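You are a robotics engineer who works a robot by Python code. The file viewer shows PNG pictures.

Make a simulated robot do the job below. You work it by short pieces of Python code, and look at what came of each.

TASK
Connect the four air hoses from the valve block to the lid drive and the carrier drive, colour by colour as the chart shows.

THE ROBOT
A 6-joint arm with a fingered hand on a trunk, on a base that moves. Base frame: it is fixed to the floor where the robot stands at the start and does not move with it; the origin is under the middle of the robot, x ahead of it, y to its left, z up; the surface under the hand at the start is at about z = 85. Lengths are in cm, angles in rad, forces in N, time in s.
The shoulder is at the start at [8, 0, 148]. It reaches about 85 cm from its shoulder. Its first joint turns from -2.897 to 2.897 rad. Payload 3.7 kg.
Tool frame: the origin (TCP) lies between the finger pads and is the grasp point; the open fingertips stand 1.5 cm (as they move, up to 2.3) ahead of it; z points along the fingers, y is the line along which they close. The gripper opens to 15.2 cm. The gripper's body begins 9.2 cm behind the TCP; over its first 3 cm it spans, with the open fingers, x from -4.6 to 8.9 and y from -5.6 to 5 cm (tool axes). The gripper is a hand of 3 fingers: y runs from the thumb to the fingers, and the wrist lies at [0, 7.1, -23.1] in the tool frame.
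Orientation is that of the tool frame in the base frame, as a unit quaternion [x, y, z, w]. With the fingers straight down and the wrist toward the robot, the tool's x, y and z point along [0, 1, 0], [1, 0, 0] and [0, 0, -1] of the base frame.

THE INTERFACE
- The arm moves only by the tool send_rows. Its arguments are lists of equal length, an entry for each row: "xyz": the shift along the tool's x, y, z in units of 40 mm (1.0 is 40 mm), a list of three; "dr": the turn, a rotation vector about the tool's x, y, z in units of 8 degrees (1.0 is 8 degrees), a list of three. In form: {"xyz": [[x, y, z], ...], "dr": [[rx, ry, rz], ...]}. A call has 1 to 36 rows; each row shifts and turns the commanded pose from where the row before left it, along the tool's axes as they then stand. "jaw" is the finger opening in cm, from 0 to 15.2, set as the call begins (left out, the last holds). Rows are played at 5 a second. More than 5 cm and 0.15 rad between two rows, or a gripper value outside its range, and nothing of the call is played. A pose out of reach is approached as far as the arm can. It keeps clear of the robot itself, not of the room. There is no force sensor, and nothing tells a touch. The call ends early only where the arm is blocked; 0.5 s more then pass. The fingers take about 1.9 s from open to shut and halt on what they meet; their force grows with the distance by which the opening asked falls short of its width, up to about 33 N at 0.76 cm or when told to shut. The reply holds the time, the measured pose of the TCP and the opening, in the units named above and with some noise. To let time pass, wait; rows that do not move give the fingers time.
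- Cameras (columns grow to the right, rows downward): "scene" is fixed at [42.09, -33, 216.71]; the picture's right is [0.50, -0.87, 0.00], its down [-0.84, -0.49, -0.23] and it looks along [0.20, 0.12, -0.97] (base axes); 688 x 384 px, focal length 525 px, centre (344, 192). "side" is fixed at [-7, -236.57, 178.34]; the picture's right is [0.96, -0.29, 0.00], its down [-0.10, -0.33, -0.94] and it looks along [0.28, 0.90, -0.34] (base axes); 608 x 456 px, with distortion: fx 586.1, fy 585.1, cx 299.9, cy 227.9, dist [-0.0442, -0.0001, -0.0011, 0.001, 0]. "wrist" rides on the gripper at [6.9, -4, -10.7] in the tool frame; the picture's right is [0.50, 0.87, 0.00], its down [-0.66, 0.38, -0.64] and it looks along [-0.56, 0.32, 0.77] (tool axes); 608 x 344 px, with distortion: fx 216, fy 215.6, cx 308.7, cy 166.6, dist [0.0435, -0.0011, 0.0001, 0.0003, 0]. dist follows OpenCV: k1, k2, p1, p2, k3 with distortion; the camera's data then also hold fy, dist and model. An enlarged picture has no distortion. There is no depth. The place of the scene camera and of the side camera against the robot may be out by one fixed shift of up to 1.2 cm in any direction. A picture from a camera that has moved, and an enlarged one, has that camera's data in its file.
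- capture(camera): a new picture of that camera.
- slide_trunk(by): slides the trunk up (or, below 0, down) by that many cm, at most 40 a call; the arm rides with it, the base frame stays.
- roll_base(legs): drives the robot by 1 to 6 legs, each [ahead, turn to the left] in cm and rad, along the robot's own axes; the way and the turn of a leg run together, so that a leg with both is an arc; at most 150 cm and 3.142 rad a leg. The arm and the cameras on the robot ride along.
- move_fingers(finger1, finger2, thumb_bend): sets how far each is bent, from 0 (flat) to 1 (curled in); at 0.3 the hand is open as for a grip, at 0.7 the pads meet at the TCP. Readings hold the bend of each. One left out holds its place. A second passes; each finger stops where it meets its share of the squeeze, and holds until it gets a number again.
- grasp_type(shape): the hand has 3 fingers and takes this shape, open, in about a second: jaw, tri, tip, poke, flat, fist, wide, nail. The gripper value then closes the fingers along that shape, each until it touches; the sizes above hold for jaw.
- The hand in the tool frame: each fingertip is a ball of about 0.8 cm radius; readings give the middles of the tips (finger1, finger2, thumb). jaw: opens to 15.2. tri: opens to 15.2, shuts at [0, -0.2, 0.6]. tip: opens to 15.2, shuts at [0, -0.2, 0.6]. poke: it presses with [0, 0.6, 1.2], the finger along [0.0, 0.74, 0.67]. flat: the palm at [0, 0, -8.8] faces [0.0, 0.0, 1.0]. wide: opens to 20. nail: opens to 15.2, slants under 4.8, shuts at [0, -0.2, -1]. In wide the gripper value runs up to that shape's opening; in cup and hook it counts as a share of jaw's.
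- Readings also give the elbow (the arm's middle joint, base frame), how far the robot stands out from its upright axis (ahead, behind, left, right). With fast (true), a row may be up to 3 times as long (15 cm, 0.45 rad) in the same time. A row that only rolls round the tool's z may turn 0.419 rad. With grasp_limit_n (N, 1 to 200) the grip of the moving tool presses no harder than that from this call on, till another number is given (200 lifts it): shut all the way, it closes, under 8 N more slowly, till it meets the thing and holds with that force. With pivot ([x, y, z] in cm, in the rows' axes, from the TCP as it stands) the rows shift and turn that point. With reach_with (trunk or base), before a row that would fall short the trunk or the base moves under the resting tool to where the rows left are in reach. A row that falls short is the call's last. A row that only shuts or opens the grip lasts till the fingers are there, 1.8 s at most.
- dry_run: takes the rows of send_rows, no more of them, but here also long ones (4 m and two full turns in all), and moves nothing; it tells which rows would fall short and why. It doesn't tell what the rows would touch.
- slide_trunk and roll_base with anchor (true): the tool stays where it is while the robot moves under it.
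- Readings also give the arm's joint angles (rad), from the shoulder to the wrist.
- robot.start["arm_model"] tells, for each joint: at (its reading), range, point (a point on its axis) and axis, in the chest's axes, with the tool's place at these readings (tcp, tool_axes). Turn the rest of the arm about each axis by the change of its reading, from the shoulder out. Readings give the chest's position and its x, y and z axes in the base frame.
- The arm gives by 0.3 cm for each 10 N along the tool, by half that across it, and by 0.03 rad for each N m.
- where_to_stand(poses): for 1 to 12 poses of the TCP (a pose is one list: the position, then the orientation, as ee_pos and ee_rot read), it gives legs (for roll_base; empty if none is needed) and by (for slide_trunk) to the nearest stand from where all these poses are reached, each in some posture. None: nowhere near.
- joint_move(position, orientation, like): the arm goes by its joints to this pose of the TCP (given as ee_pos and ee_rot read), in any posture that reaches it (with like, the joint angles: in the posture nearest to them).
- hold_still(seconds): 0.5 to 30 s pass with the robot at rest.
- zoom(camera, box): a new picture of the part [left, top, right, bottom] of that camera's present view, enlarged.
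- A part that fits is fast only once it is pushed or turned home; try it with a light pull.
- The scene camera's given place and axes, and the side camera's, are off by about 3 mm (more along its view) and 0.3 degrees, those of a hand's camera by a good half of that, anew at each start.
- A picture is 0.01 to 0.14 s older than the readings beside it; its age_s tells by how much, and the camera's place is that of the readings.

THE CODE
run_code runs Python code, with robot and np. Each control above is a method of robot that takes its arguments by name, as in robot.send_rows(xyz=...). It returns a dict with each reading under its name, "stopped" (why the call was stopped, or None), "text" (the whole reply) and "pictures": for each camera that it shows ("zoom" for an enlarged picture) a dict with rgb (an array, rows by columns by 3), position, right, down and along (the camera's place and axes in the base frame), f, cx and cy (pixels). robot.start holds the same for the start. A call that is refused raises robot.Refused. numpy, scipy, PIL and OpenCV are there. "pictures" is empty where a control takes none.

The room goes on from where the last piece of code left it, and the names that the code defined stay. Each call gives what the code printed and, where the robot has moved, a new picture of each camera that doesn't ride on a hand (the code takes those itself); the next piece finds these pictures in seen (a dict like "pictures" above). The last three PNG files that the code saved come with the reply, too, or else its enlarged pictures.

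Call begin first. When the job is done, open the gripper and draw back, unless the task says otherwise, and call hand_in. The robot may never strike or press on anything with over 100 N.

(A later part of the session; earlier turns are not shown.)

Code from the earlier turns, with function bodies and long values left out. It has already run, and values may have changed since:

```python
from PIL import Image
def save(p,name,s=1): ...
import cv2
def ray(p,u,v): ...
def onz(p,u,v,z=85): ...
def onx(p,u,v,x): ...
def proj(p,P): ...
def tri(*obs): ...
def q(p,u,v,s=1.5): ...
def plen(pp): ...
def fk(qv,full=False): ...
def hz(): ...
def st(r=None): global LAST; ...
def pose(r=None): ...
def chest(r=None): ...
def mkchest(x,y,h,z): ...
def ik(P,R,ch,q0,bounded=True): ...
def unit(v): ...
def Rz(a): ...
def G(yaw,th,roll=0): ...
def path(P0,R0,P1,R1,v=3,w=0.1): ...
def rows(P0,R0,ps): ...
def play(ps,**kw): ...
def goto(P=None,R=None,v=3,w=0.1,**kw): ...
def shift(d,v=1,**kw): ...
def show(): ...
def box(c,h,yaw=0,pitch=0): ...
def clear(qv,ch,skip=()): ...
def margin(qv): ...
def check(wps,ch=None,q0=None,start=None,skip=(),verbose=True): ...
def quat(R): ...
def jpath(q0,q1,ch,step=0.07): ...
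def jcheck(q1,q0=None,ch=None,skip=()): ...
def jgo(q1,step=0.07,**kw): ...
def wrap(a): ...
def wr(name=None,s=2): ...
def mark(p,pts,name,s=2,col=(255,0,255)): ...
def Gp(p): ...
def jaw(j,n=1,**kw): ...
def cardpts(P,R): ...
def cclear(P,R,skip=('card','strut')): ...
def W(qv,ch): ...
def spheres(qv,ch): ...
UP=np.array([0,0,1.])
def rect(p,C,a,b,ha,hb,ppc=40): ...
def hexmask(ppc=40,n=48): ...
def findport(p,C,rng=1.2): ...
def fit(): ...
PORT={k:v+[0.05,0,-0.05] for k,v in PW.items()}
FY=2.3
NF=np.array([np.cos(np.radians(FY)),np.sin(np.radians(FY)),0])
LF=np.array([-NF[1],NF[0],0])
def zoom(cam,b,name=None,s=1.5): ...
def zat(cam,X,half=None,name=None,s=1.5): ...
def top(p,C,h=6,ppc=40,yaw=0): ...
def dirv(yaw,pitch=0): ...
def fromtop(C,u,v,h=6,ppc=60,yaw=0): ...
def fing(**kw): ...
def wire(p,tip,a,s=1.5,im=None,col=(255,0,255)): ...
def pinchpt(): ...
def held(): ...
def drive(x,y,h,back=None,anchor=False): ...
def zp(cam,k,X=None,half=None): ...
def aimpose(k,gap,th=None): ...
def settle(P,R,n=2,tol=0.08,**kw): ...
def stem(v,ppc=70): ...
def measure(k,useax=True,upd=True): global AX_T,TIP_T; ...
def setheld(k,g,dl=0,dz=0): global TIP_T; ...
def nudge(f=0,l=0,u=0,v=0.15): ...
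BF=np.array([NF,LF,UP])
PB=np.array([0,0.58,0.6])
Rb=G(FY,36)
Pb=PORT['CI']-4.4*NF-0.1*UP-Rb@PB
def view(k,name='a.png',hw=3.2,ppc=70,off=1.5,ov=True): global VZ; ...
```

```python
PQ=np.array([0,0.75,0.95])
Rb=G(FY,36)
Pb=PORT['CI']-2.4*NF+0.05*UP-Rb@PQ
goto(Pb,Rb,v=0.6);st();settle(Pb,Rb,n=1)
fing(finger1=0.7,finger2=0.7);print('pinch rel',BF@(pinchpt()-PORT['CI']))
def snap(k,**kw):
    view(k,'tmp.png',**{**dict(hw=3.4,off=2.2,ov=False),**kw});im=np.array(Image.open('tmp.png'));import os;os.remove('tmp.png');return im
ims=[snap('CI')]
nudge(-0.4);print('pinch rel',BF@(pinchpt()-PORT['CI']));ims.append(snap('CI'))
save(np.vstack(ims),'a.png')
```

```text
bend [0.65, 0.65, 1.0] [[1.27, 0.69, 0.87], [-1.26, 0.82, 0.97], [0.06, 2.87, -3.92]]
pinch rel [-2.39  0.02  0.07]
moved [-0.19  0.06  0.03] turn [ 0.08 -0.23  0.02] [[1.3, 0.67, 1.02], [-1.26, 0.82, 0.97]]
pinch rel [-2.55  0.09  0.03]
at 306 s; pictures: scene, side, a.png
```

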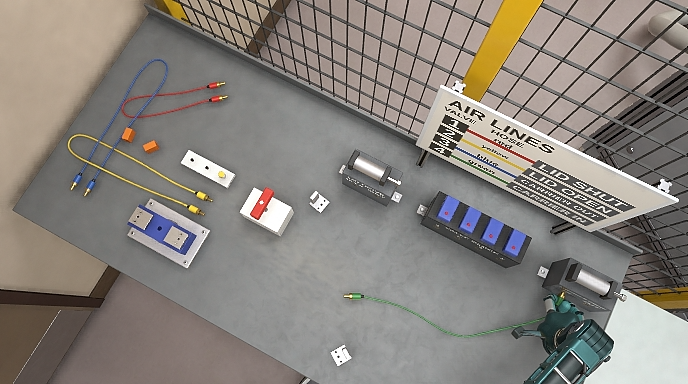

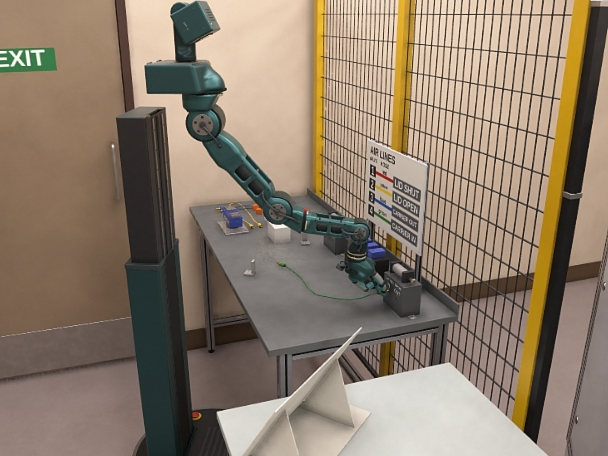

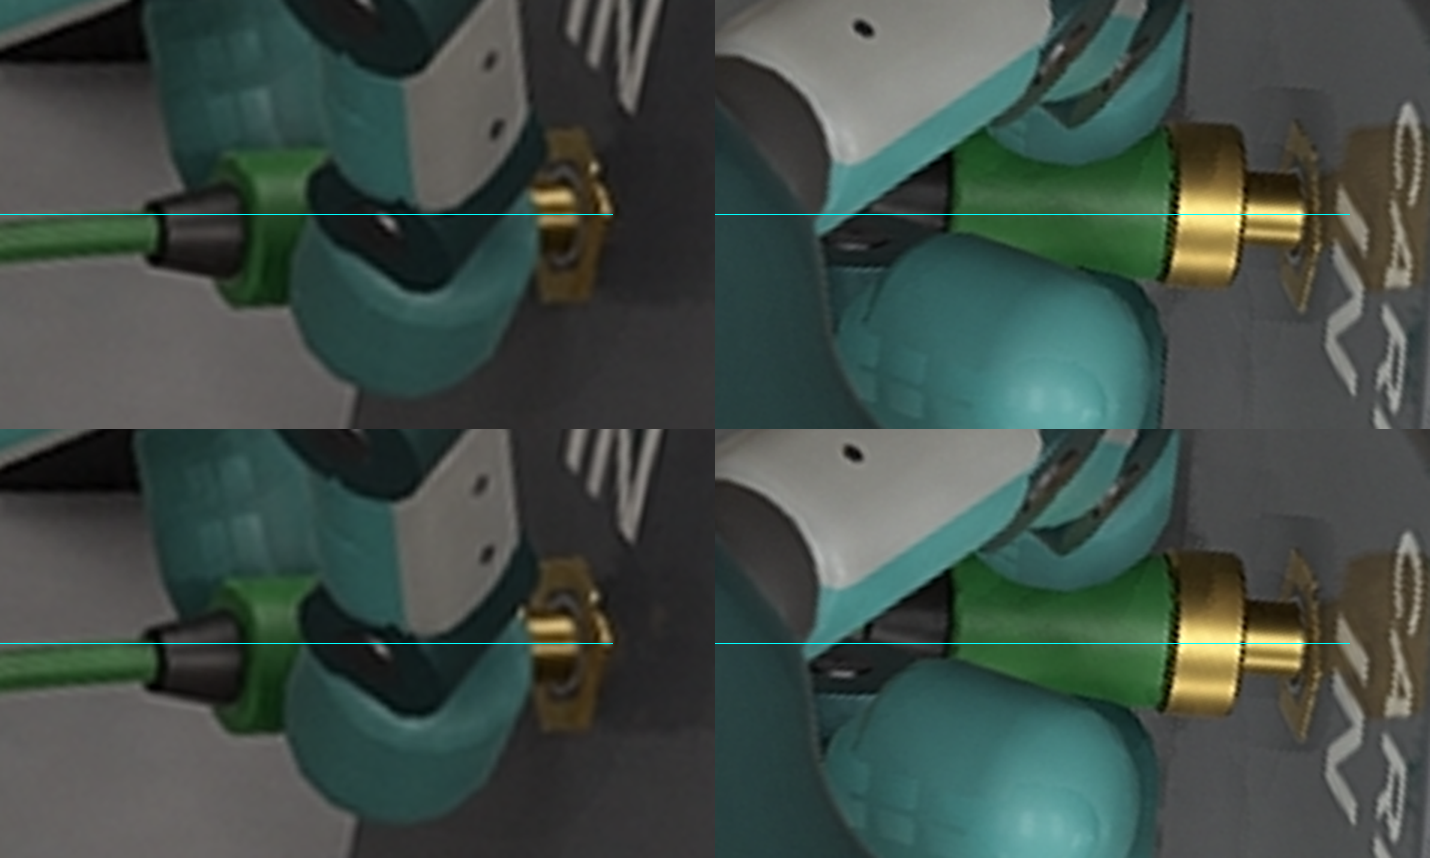

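```python
nudge(0.4,-0.15,0.12);print('pinch rel',BF@(pinchpt()-PORT['CI']));ims=[snap('CI')]
nudge(0.4);print('pinch rel',BF@(pinchpt()-PORT['CI']));ims.append(snap('CI'))
nudge(0.4);print('pinch rel',BF@(pinchpt()-PORT['CI']));ims.append(snap('CI'))
save(np.vstack(ims),'a.png')
```

```text
moved [ 0.16 -0.26 -0.04] turn [ 0.1   0.26 -0.05] [[1.3, 0.67, 1.02], [-1.26, 0.82, 0.97]]
pinch rel [-2.39 -0.17 -0.01]
moved [-0.    0.18  0.15] turn [0.05 0.26 0.1 ] [[1.16, 0.7, 0.9], [-1.27, 0.64, 1.05]]
pinch rel [-2.46 -0.06  0.11]
moved [ 0.2  -0.08 -0.07] turn [-0.05  0.1  -0.1 ] [[1.16, 0.7, 0.9], [-1.27, 0.64, 1.05]]
pinch rel [-2.27 -0.14  0.03]
at 310 s; pictures: scene, side, a.png
```

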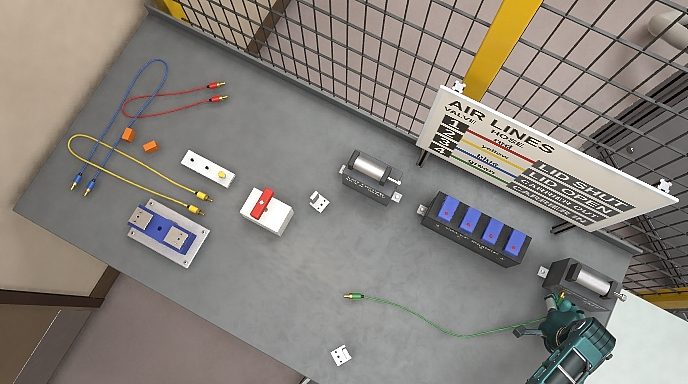

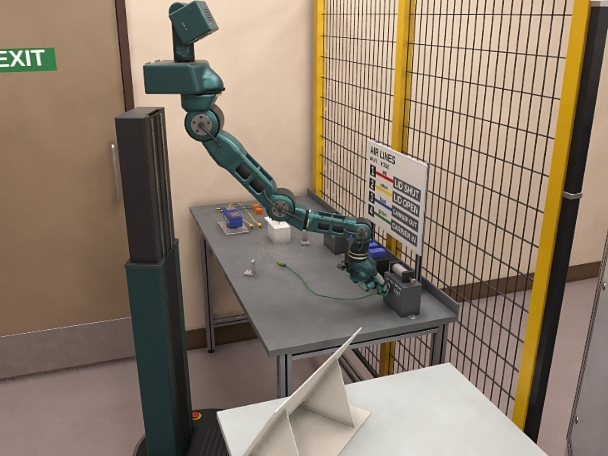

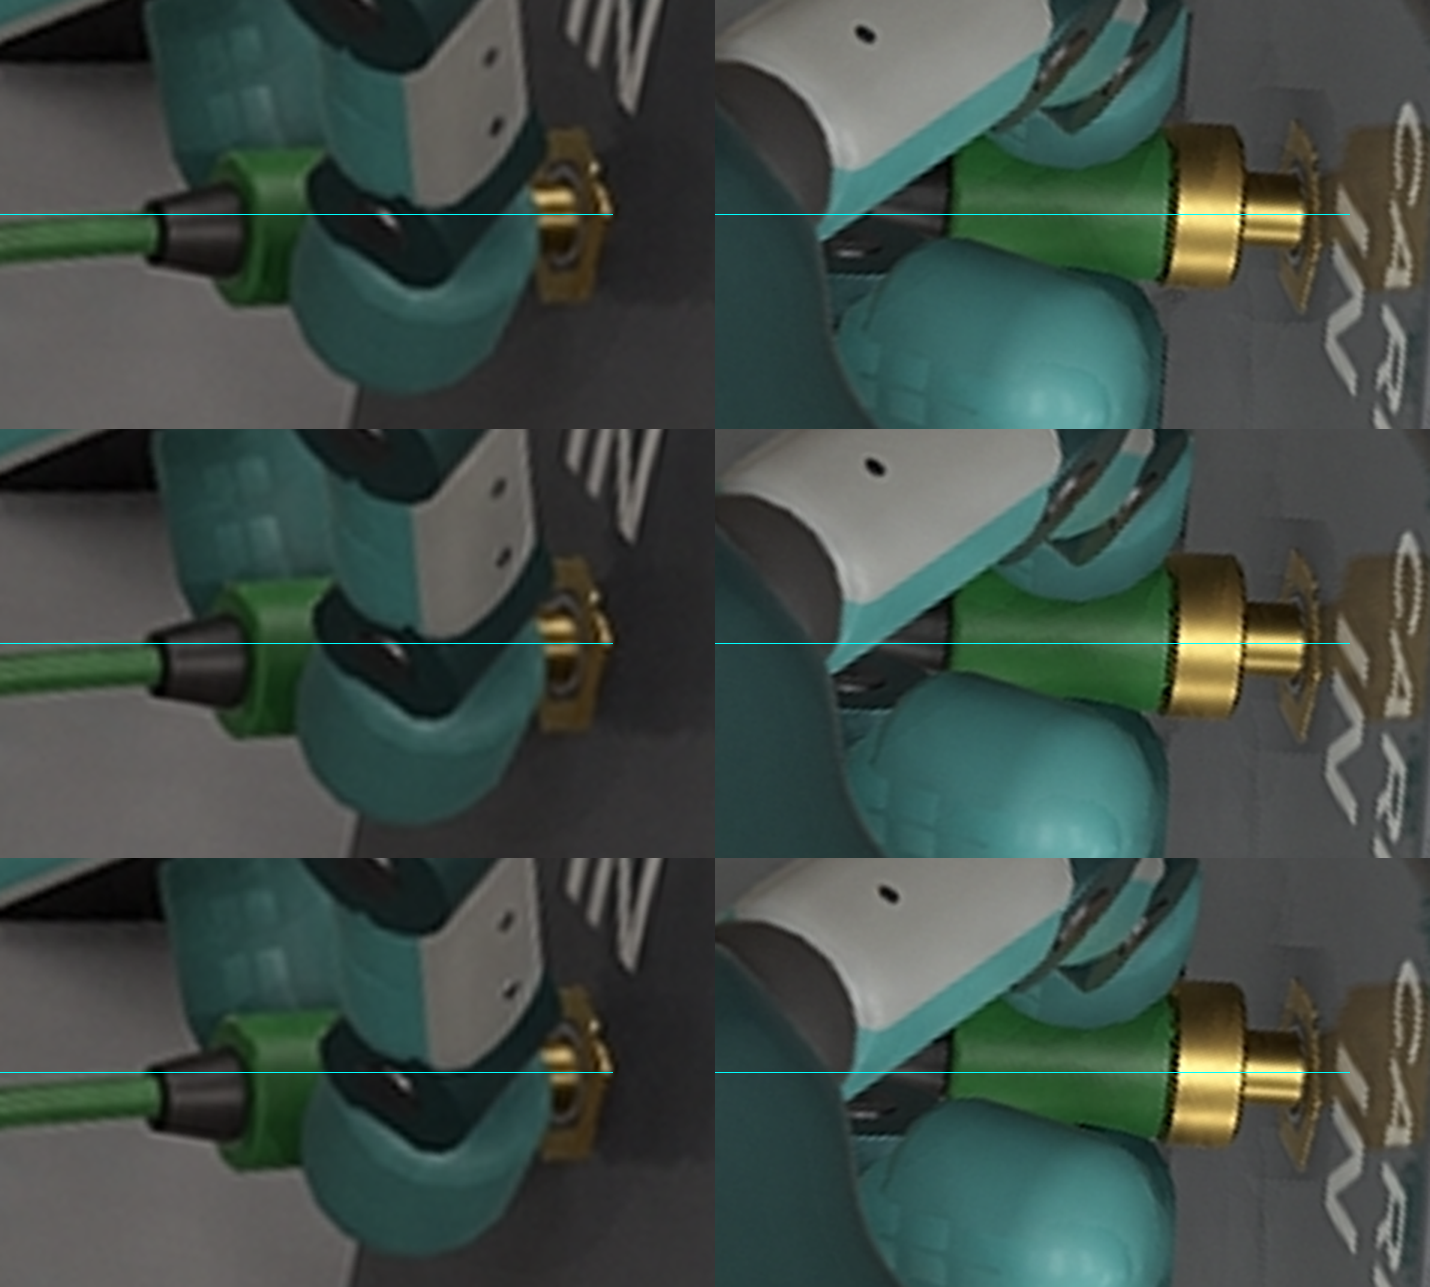

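```python
ims=[]
nudge(-0.15,-0.1,0.25);print('pinch rel',BF@(pinchpt()-PORT['CI']));ims.append(snap('CI'))
nudge(0,-0.15,0.25);print('pinch rel',BF@(pinchpt()-PORT['CI']));ims.append(snap('CI'))
save(np.vstack(ims),'a.png')
```

```text
moved [0.02 0.17 0.03] turn [-0.02 -0.03  0.08] [[1.16, 0.7, 0.9], [-1.27, 0.64, 1.05]]
pinch rel [-2.25  0.03  0.07]
moved [ 0.05 -0.31  0.29] turn [ 0.06 -0.26  0.1 ] [[1.16, 0.7, 0.9], [-1.27, 0.64, 1.05]]
pinch rel [-2.2  -0.28  0.36]
at 313 s; pictures: scene, side, a.png
```

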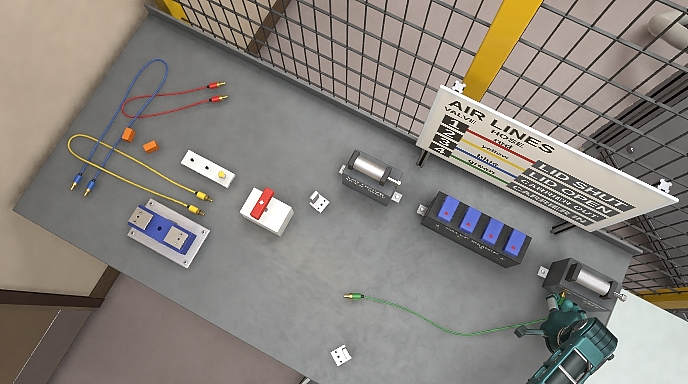

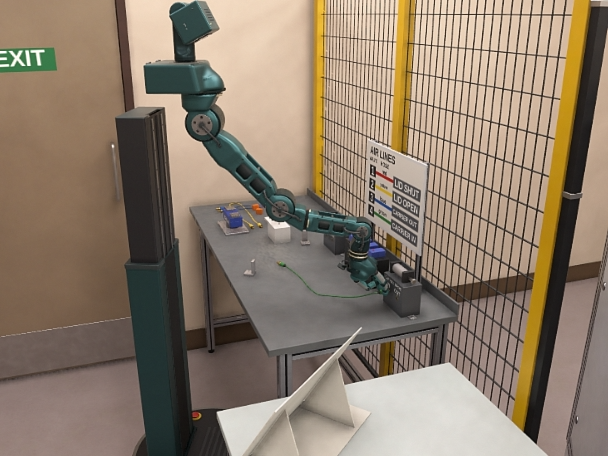

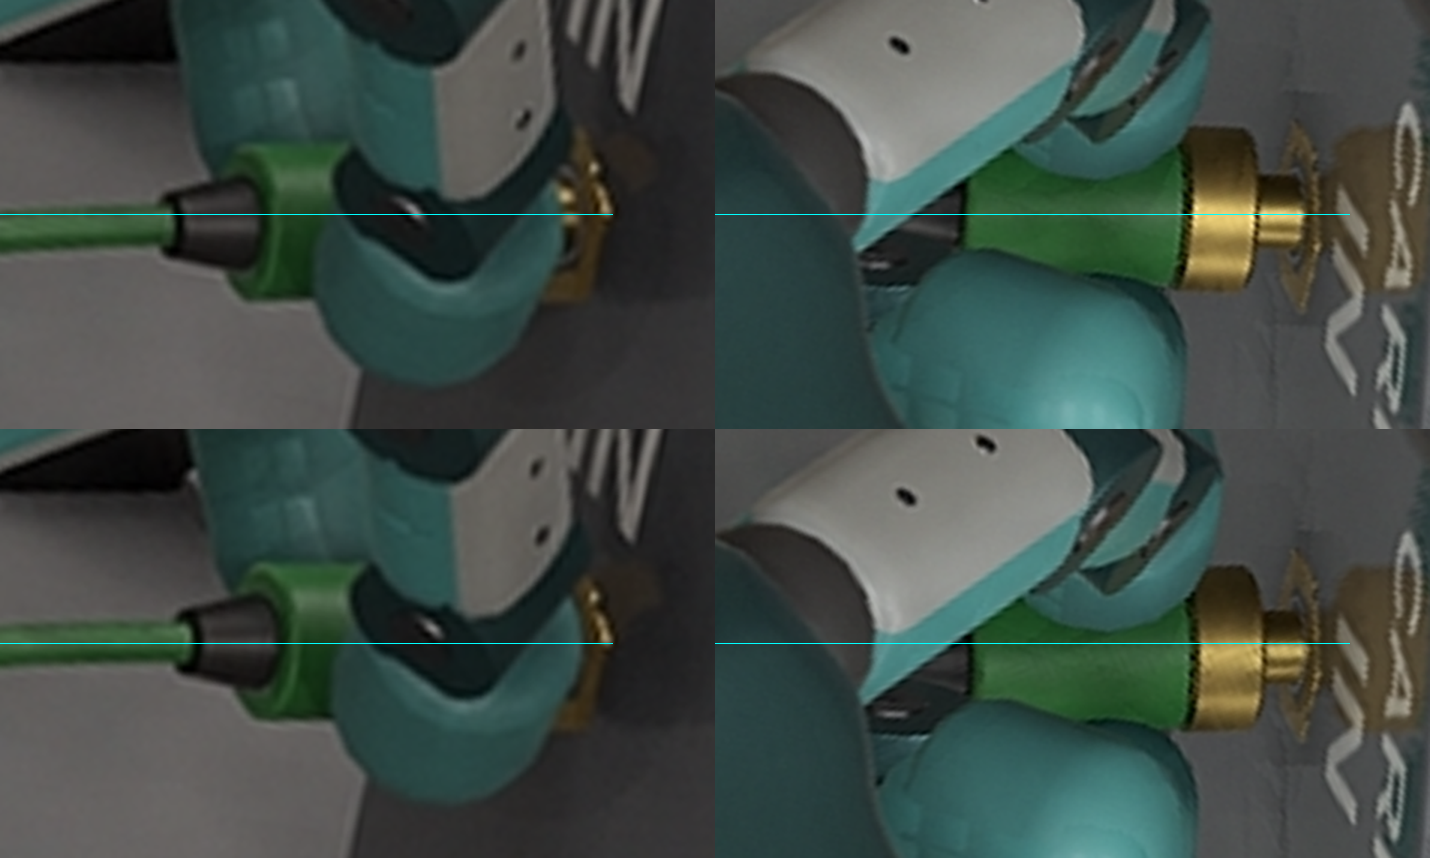

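```python
ims=[]
nudge(0.3,0.1,-0.05);print('pinch rel',BF@(pinchpt()-PORT['CI']));ims.append(snap('CI'))
nudge(0.25,0.0,0.0);print('pinch rel',BF@(pinchpt()-PORT['CI']));ims.append(snap('CI'))
save(np.vstack(ims),'a.png')
```

```text
moved [ 0.13 -0.03  0.02] turn [-0.06  0.26 -0.1 ] [[1.16, 0.7, 0.9], [-1.19, 0.72, 1.01]]
pinch rel [-2.05 -0.27  0.41]
moved [0.22 0.08 0.09] turn [-0.23 -0.08 -0.07] [[1.16, 0.7, 0.9], [-1.19, 0.72, 1.01]]
pinch rel [-1.83 -0.19  0.51]
at 316 s; pictures: scene, side, a.png
```

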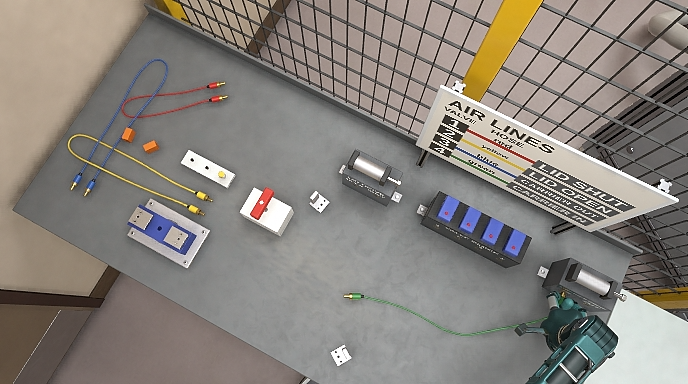

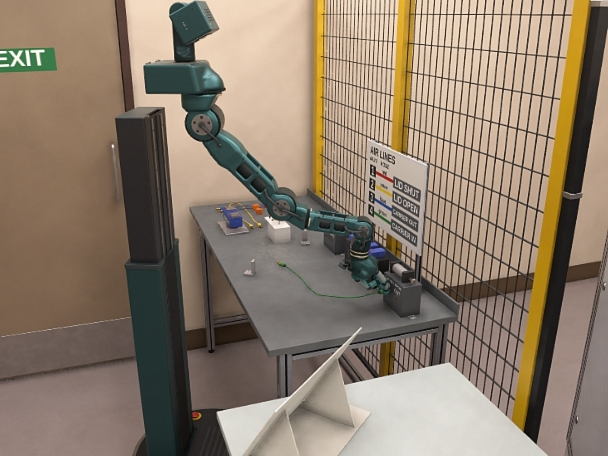

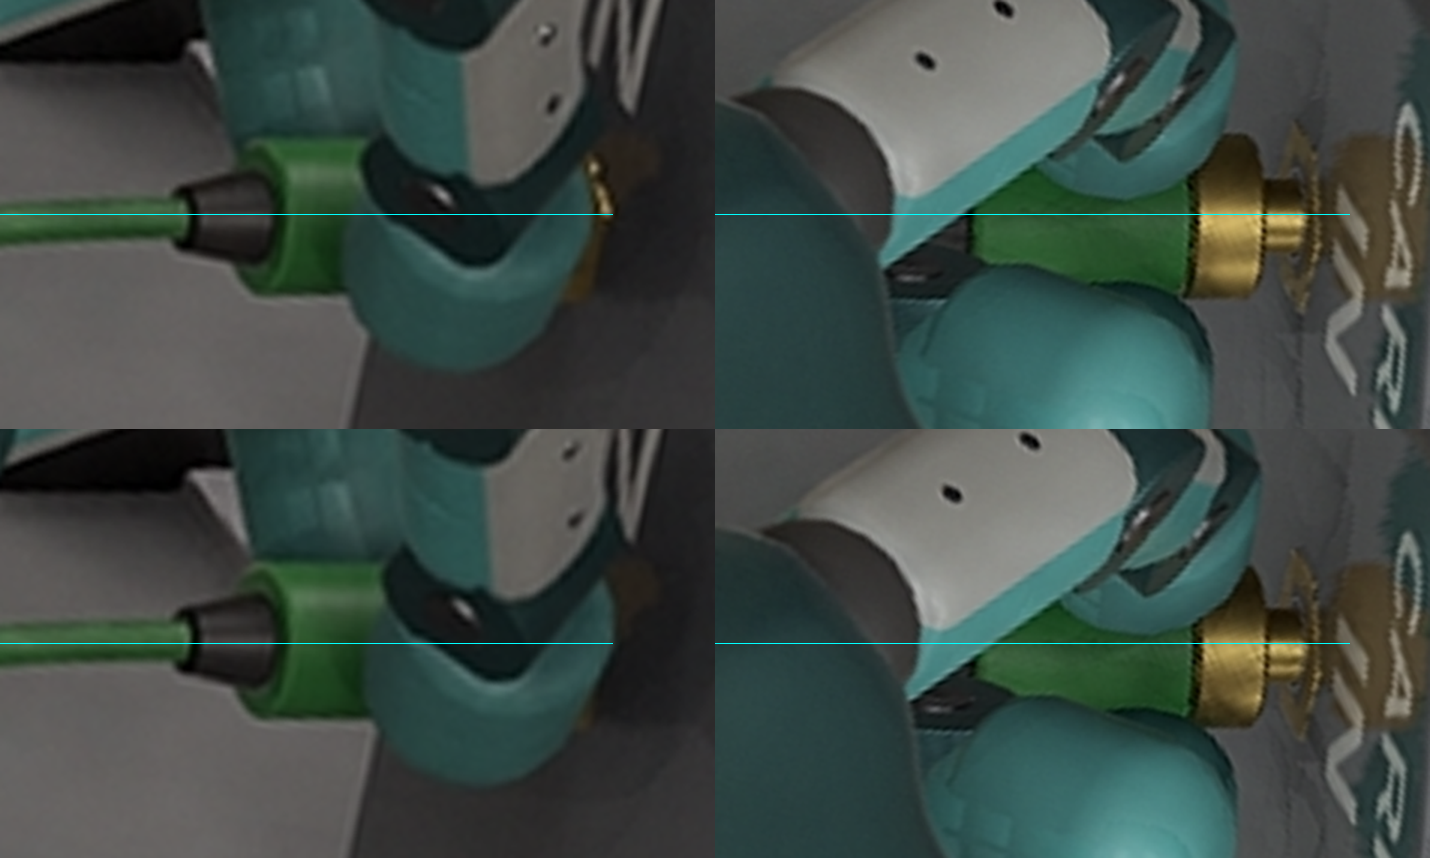

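```python
ims=[]
nudge(-0.55,0,0);print('pinch rel',BF@(pinchpt()-PORT['CI']))
fing(finger1=0.6,finger2=0.6)
PB=np.array([0,0.62,0.58])
Pb=PORT['CI']-4.3*NF+0.05*UP-Rb@PB
goto(Pb,Rb,v=0.6);st();settle(Pb,Rb,n=1);ims.append(snap('CI',off=2.4))
fing(finger1=0.675,finger2=0.675);print('pinch rel',BF@(pinchpt()-PORT['CI']));ims.append(snap('CI',off=2.4))
save(np.vstack(ims),'a.png')
```

```text
moved [-0.09 -0.06 -0.08] turn [ 0.14 -0.49  0.12] [[1.16, 0.7, 0.9], [-1.19, 0.72, 1.01]]
pinch rel [-1.92 -0.24  0.44]
bend [0.6, 0.6, 0.99] [[2.41, 1.33, 0.6], [-2.45, 1.33, 0.7], [0.06, 2.87, -3.92]]
bend [0.67, 0.67, 1.0] [[1.14, 0.82, 0.63], [-1.17, 0.7, 0.63], [0.06, 2.87, -3.92]]
pinch rel [-4.26 -0.03  0.06]
at 323 s; pictures: scene, side, a.png
```

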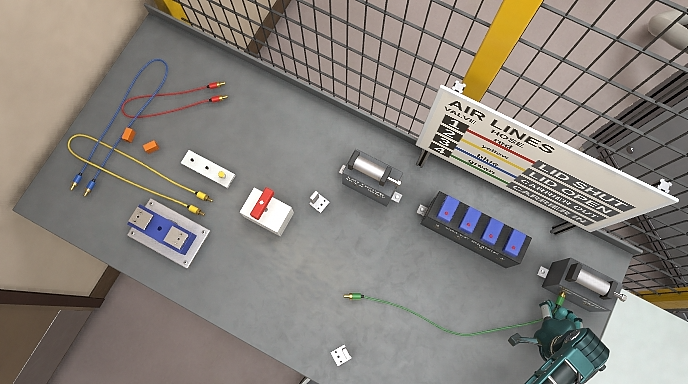

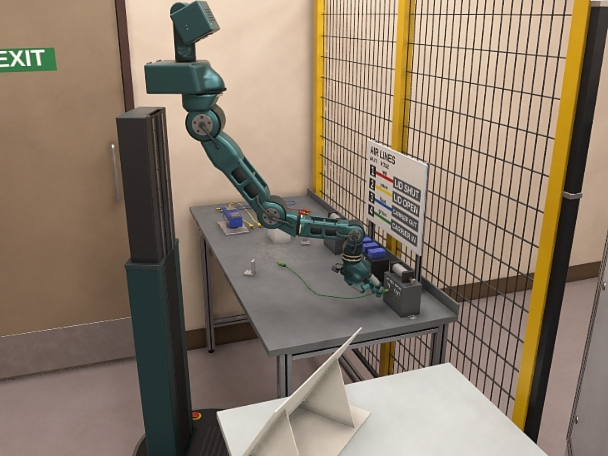

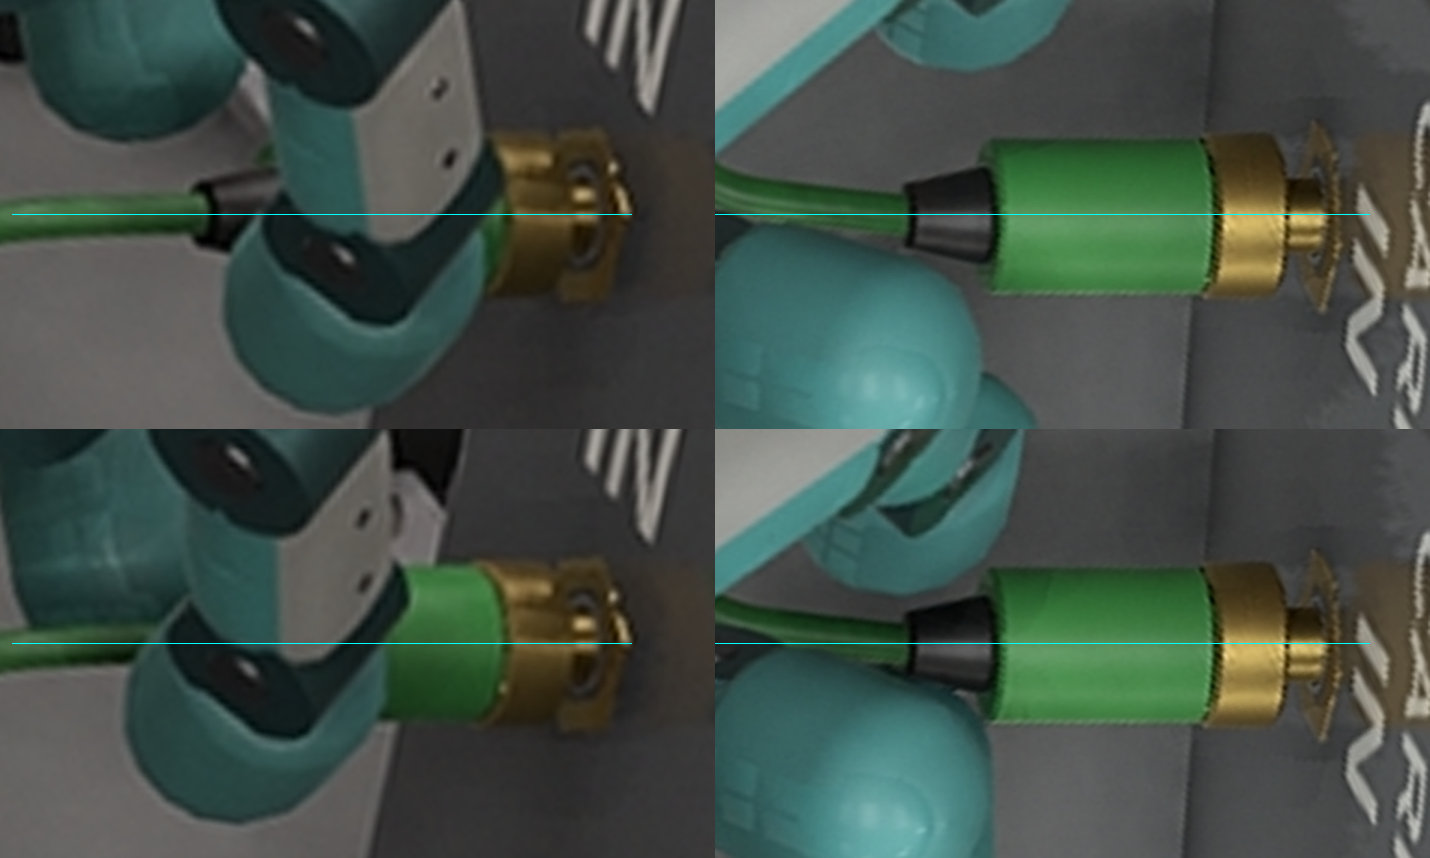

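```python
ims=[]
nudge(0.6,0,0);print('pinch rel',BF@(pinchpt()-PORT['CI']))
nudge(0.4,0,0);print('pinch rel',BF@(pinchpt()-PORT['CI']));ims.append(snap('CI',off=2.4))
nudge(0.4,0,0);print('pinch rel',BF@(pinchpt()-PORT['CI']));ims.append(snap('CI',off=2.4))
save(np.vstack(ims),'a.png')
```

```text
moved [ 0.49 -0.02  0.  ] turn [0. 0. 0.] [[1.14, 0.82, 0.63], [-1.48, 0.95, 0.79]]
pinch rel [-3.62 -0.2   0.07]
moved [ 0.11  0.08 -0.04] turn [0.13 0.13 0.13] [[1.09, 0.71, 0.64], [-1.45, 0.7, 0.61]]
pinch rel [-3.7  -0.14 -0.01]
moved [0.69 0.06 0.14] turn [-0.02 -0.23 -0.18] [[1.4, 0.76, 0.76], [-1.45, 0.93, 0.78]]
pinch rel [-2.81  0.08  0.1 ]
at 328 s; pictures: scene, side, a.png
```

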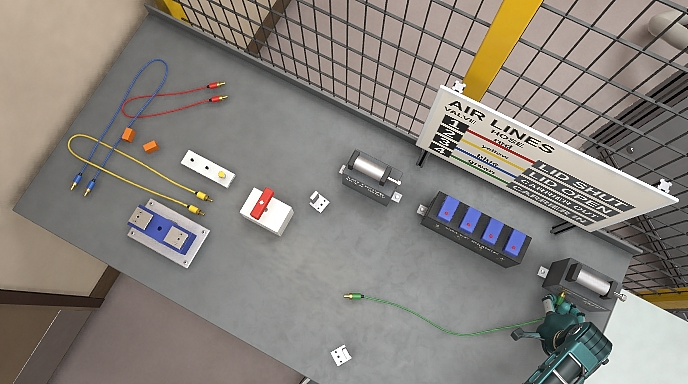

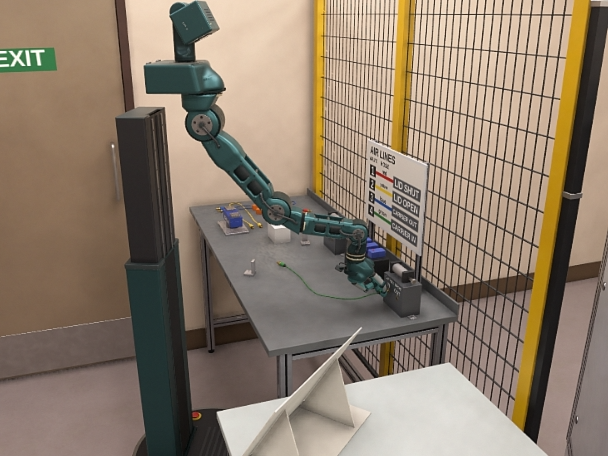

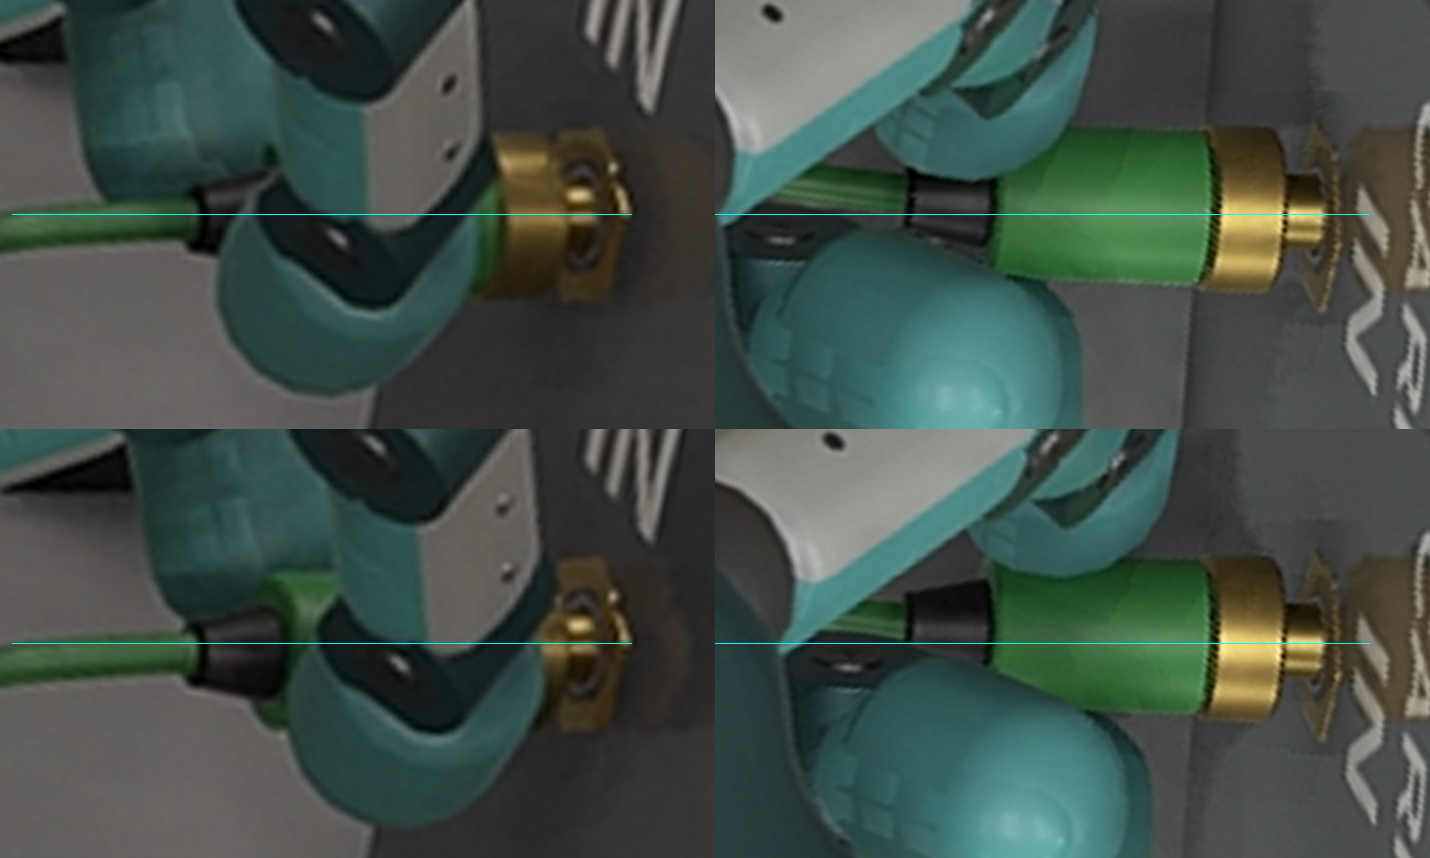

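```python
ims=[]
fing(finger1=0.6,finger2=0.6)
Pb=PORT['CI']-2.2*NF+0.1*UP-0.1*LF-Rb@PQ
goto(Pb,Rb,v=0.6);st();settle(Pb,Rb,n=1)
fing(finger1=0.7,finger2=0.7);print('pinch rel',BF@(pinchpt()-PORT['CI']));ims.append(snap('CI'))
for i in range(3):
    nudge(-0.2,0,0);print('pinch rel',BF@(pinchpt()-PORT['CI']));ims.append(snap('CI'))
save(np.vstack(ims),'a.png',0.8)
```

```text
bend [0.6, 0.6, 0.99] [[2.28, 1.29, 0.57], [-2.39, 1.37, 0.64], [0.04, 2.94, -3.95]]
bend [0.66, 0.66, 1.0] [[1.18, 0.76, 0.85], [-1.18, 0.67, 0.86], [0.04, 2.91, -3.9]]
pinch rel [-2.41 -0.01  0.38]
moved [-0.04  0.02 -0.02] turn [ 0.   -0.15 -0.  ] [[1.18, 0.76, 0.85], [-1.18, 0.67, 0.86]]
pinch rel [-2.45  0.01  0.36]
moved [ 0.07 -0.03 -0.06] turn [0. 0. 0.] [[1.18, 0.76, 0.85], [-1.18, 0.67, 0.86]]
pinch rel [-2.38 -0.02  0.3 ]
moved [-0.21 -0.09  0.11] turn [0. 0. 0.] [[1.18, 0.76, 0.85], [-1.18, 0.67, 0.86]]
pinch rel [-2.6  -0.11  0.41]
at 337 s; pictures: scene, side, a.png
```

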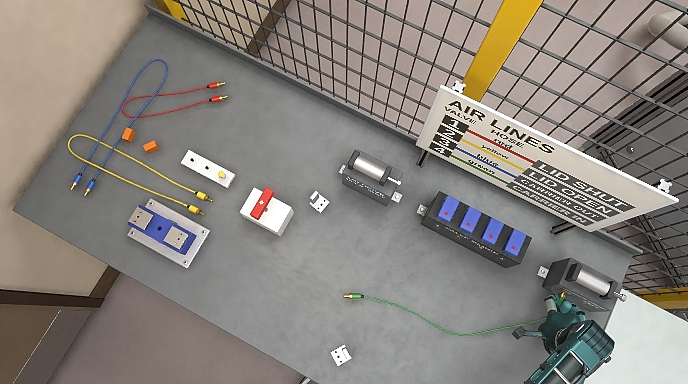

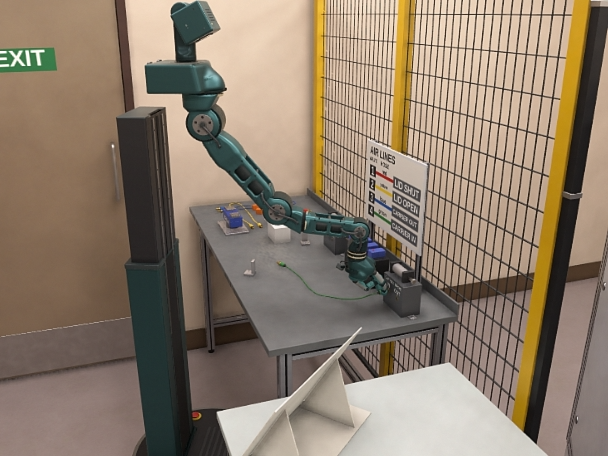

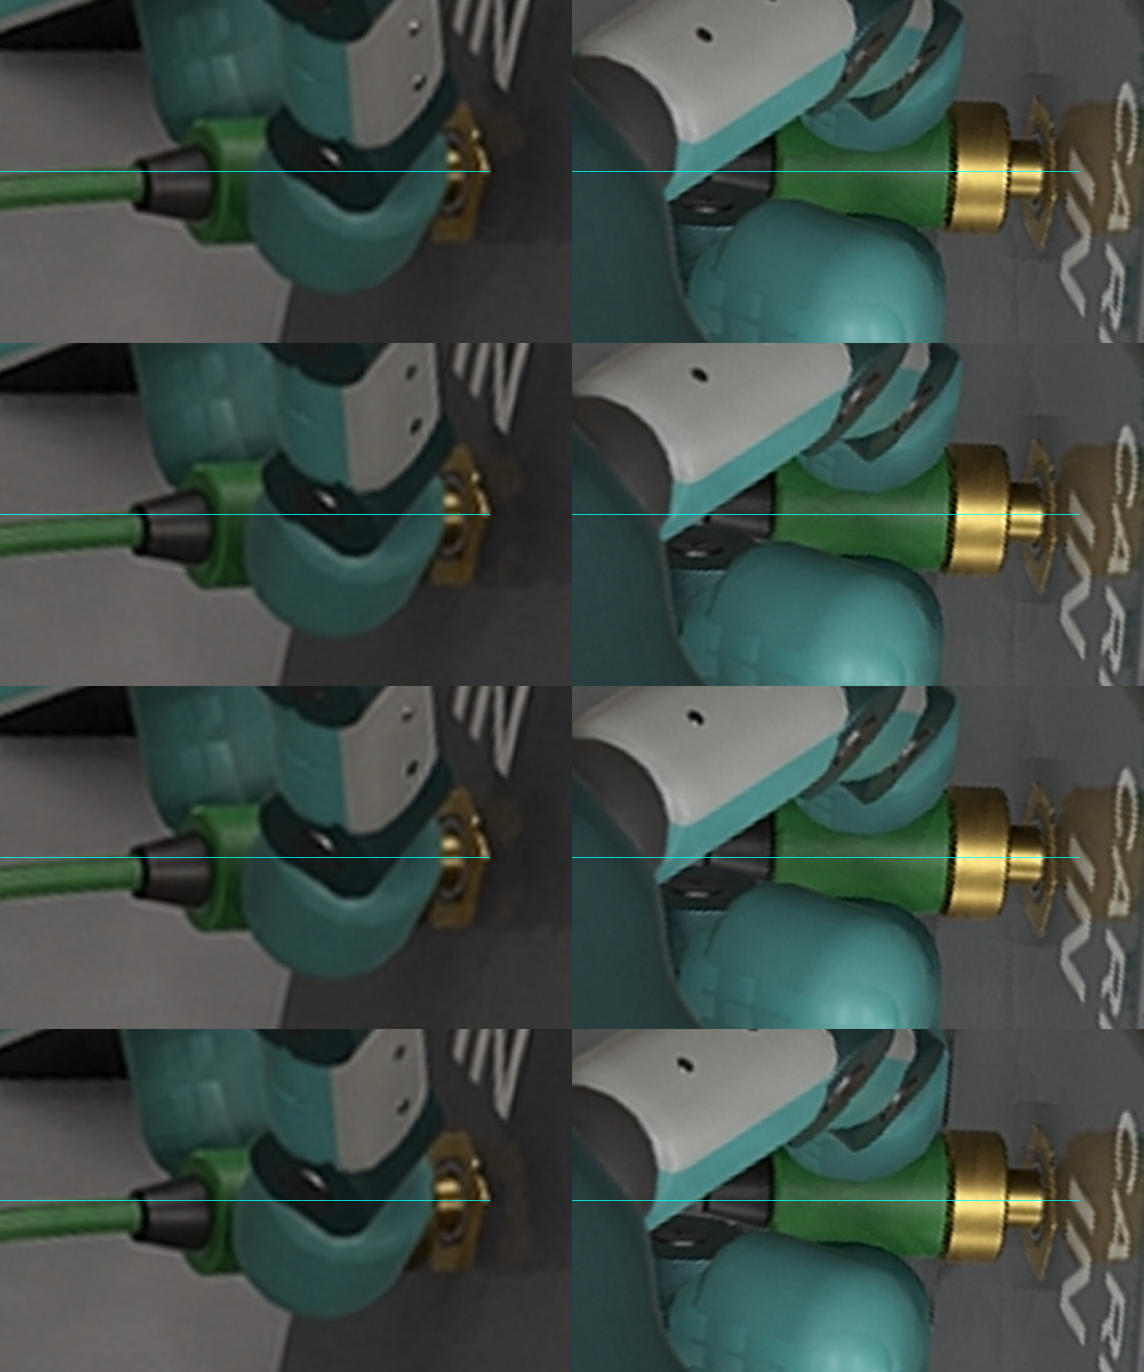

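```python
ims=[]
nudge(0.3,0,0.2);print('pinch rel',BF@(pinchpt()-PORT['CI']));ims.append(snap('CI'))
nudge(0,-0.05,0.15);print('pinch rel',BF@(pinchpt()-PORT['CI']));ims.append(snap('CI'))
nudge(-0.25,0,0.0);print('pinch rel',BF@(pinchpt()-PORT['CI']));ims.append(snap('CI'))
save(np.vstack(ims),'a.png',0.8)
```

```text
moved [0.03 0.01 0.01] turn [-0.03  0.18  0.08] [[1.18, 0.76, 0.85], [-1.18, 0.67, 0.86]]
pinch rel [-2.57 -0.1   0.42]
moved [-0.08 -0.03  0.4 ] turn [ 0.05 -0.1   0.1 ] [[0.89, 0.51, 0.82], [-0.84, 0.52, 0.85]]
pinch rel [-2.82 -0.1   0.72]
moved [-0.1   0.    0.09] turn [-0.1  -0.31 -0.21] [[0.8, 0.37, 0.85], [-0.86, 0.57, 0.67]]
pinch rel [-3.   -0.15  0.85]
at 341 s; pictures: scene, side, a.png
```

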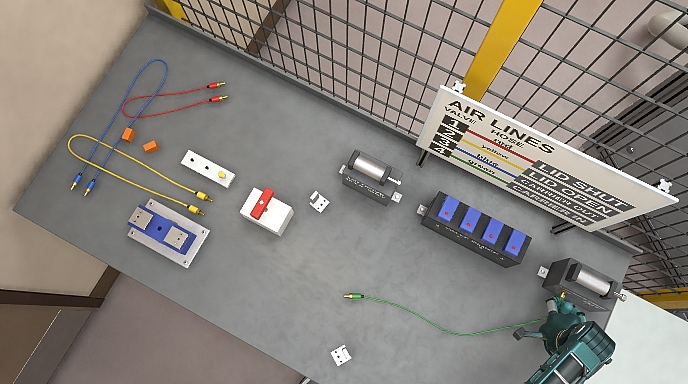

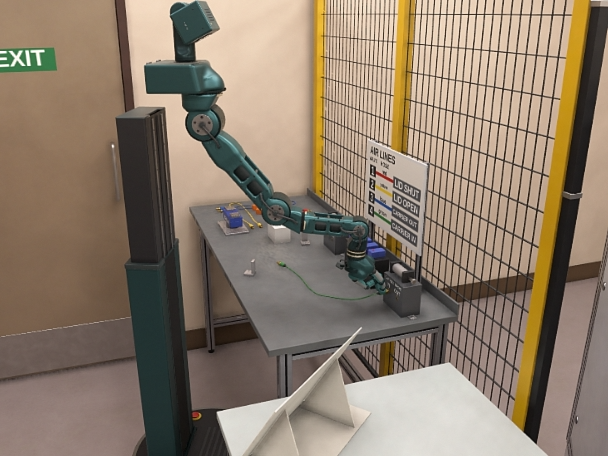

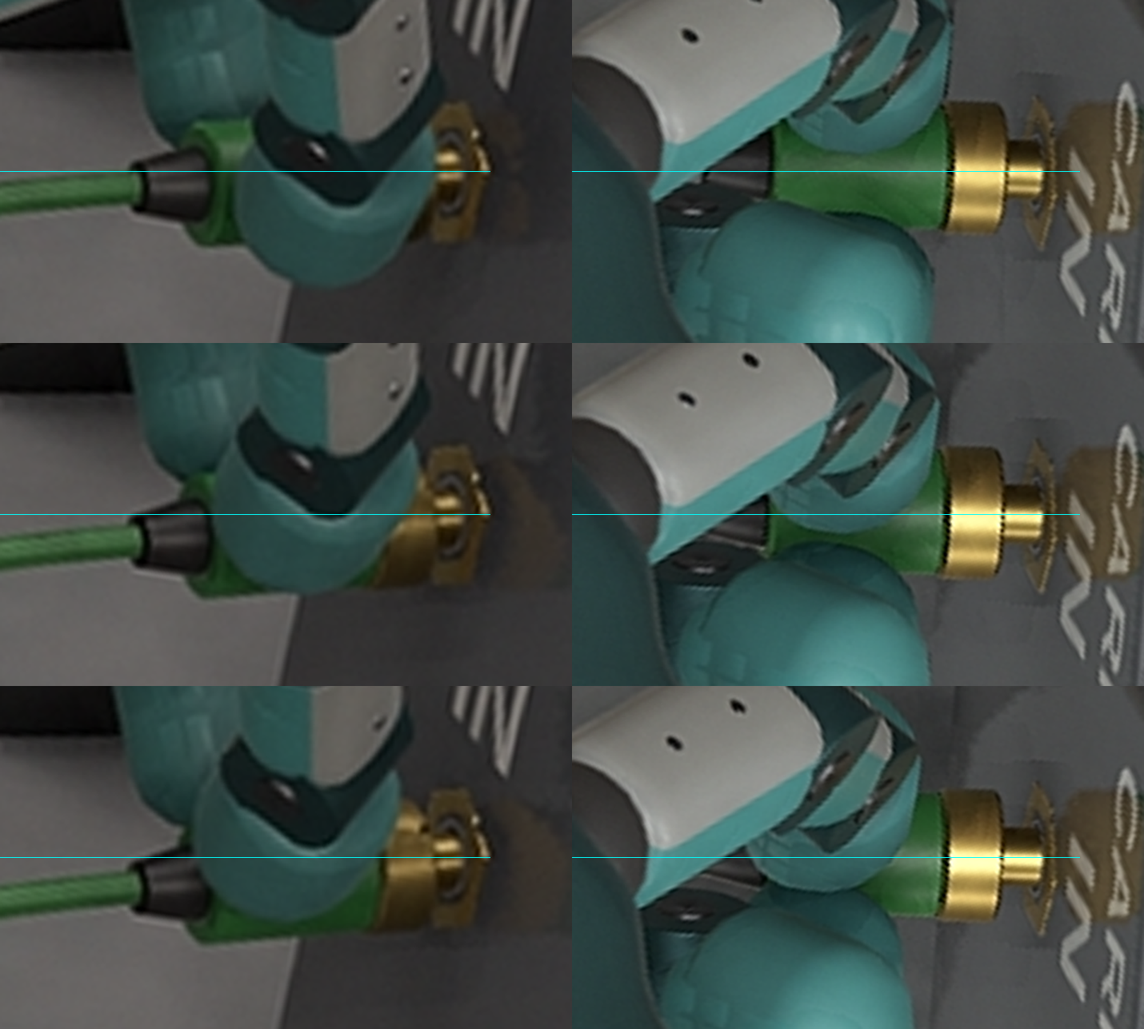

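```python
fing(finger1=0.58,finger2=0.58)
P0,R0=pose();goto(P0+[-3,0,5],R0,v=1.5)
jaw(5);show()
RC=G(FY,82,60)
def cp(k,back,up=0): return PORT[k]-back*NF+up*UP-RC@[0,0,0.6]
for z in (148,138,130,125):
    x,y,h=LAST['robot x, y, heading'];ch=mkchest(x,y,h,z)
    for P in (cp('CI',6,6),cp('CI',4),cp('V4',4),cp('CO',4)):
        qq,e=ik(P,RC,ch,LAST['joint angles']);print(z,P,round(e,2),qq,margin(qq),clear(qq,ch))
```

```text
bend [0.57, 0.57, 0.99] [[2.82, 1.66, 0.62], [-2.82, 1.51, 0.58], [0.06, 2.92, -3.99]]
t 344.4 tcp [65.58, -75.73, 96.16] q [-0.019, 0.428, 0.0, 1.312, -0.03, -1.806, -0.405] base [9.44, -57.75, -0.375] chest z 147.69 tips [[2.82, 1.62, 0.61], [-2.82, 1.51, 0.58], [-0.04, -2.62, 0.52]]
148 [ 66.12 -75.73  96.62] 0.0 [ 0.31  0.25  0.    0.97  1.21 -1.26 -0.58] 0.75 (5.5, 'car', 23)
148 [ 68.12 -75.65  90.62] 1.24 [ 0.26  0.53  0.    0.24  1.4  -1.06 -1.02] 0.2 (3.2, 'table', 21)
148 [ 67.59 -59.22  90.62] 0.0 [-0.18  0.18  0.    0.79  1.53 -0.78 -0.76] 0.75 (2.1, 'table', 21)
148 [ 68.34 -81.63  90.62] 2.96 [ 0.35  0.58  0.    0.24  1.29 -1.09 -0.95] 0.2 (4.3, 'car', 23)
138 [ 66.12 -75.73  96.62] 0.0 [ 0.31  0.15  0.    1.5   1.11 -1.44 -0.18] 0.57 (5.5, 'car', 23)
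138 [ 68.12 -75.65  90.62] 0.0 [ 0.27  0.24  0.    1.14  1.16 -1.29 -0.41] 0.72 (2.1, 'table', 21)
138 [ 67.59 -59.22  90.62] 0.0 [-0.18  0.    0.    1.45  1.1  -0.91 -0.12] 1.1 (2.1, 'table', 21)
138 [ 68.34 -81.63  90.62] 0.0 [ 0.39  0.39  0.    0.9   1.17 -1.36 -0.53] 0.65 (2.1, 'table', 21)
130 [ 66.12 -75.73  96.62] 0.0 [ 0.31  0.17  0.    1.77  1.1  -1.57  0.09] 0.44 (5.5, 'car', 23)
130 [ 68.12 -75.65  90.62] 0.0 [ 0.27  0.2   0.    1.51  1.1  -1.43 -0.11] 0.58 (2.1, 'table', 21)
130 [ 67.59 -59.22  90.62] 0.0 [-0.18 -0.02  0.    1.78  0.93 -1.07  0.19] 0.78 (2.1, 'table', 21)
130 [ 68.34 -81.63  90.62] 0.0 [ 0.39  0.32  0.    1.33  1.12 -1.51 -0.21] 0.5 (2.1, 'table', 21)
125 [ 66.12 -75.73  96.62] 0.0 [ 0.31  0.22  0.    1.91  1.1  -1.65  0.25] 0.35 (1.9, 'table', 6)
125 [ 68.12 -75.65  90.62] 0.0 [ 0.27  0.21  0.    1.68  1.08 -1.52  0.06] 0.49 (1.8, 'table', 6)
125 [ 67.59 -59.22  90.62] 0.0 [-0.18  0.    0.    1.95  0.86 -1.19  0.35] 0.62 (2.1, 'table', 21)
125 [ 68.34 -81.63  90.62] 0.0 [ 0.39  0.33  0.    1.51  1.12 -1.59 -0.04] 0.42 (2.1, 'table', 21)
at 345 s; pictures: scene, side
```

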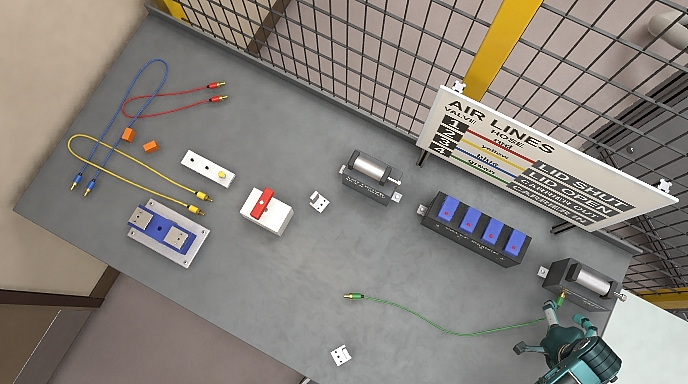

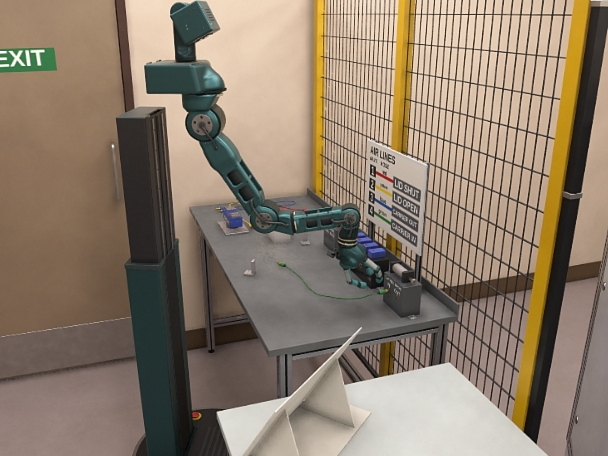

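```python
st(robot.slide_trunk(by=-8,anchor=True));show()
ok,_=check([(cp('CI',7,7),RC),(cp('CI',3,5),RC),(cp('CI',2.2,0),RC)])
if ok:
    goto(cp('CI',7,7),RC,v=2,w=.08,jaw=4.5);goto(cp('CI',3,5),RC,v=1.5);goto(cp('CI',2.2,0),RC,v=1);st();settle(cp('CI',2.2,0),RC,n=1)
show()
def trel(k):
    P0,R0=pose();return np.array([BF@(P0+R0@t-PORT[k]) for t in LAST['fingertips']])
print(trel('CI'))
save(snap('CI'),'a.png');z=zat('wrist',PORT['CI']-2*NF,70,'b.png')
```

```text
t 346.1 tcp [65.57, -75.73, 96.21] q [-0.019, 0.45, 0.0, 1.484, -0.033, -2.0, -0.41] base [9.44, -57.75, -0.375] chest z 142.2 tips [[2.83, 1.68, 0.62], [-2.99, 1.7, 0.6], [0.05, -3.24, 0.56]]
[ 65.12 -75.77  97.62] err 0.0 clear (5.3, 'car', 23) margin 0.03 q [ 0.32  0.14  0.    1.39  1.13 -1.4  -0.29]
[ 69.12 -75.61  95.62] err 0.0 clear (2.5, 'car', 23) margin 0.67 q [ 0.25  0.25  0.    1.15  1.16 -1.28 -0.37]
[ 69.92 -75.58  90.62] err 0.0 clear (1.7, 'car', 23) margin 0.72 q [ 0.24  0.37  0.    0.76  1.25 -1.17 -0.65]
t 353.9 tcp [69.84, -75.66, 90.52] q [0.237, 0.367, 0.0, 0.766, 1.253, -1.169, -0.642] base [9.44, -57.75, -0.375] chest z 142.2 tips [[2.56, 1.45, 0.62], [-2.62, 1.49, 0.59], [0.04, -3.11, 0.6]]
[[-1.85 -0.05  2.82]
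 [-2.51 -2.69 -1.59]
 [-2.49  2.63 -1.61]]
at 354 s; pictures: scene, side, a.png, b.png
```

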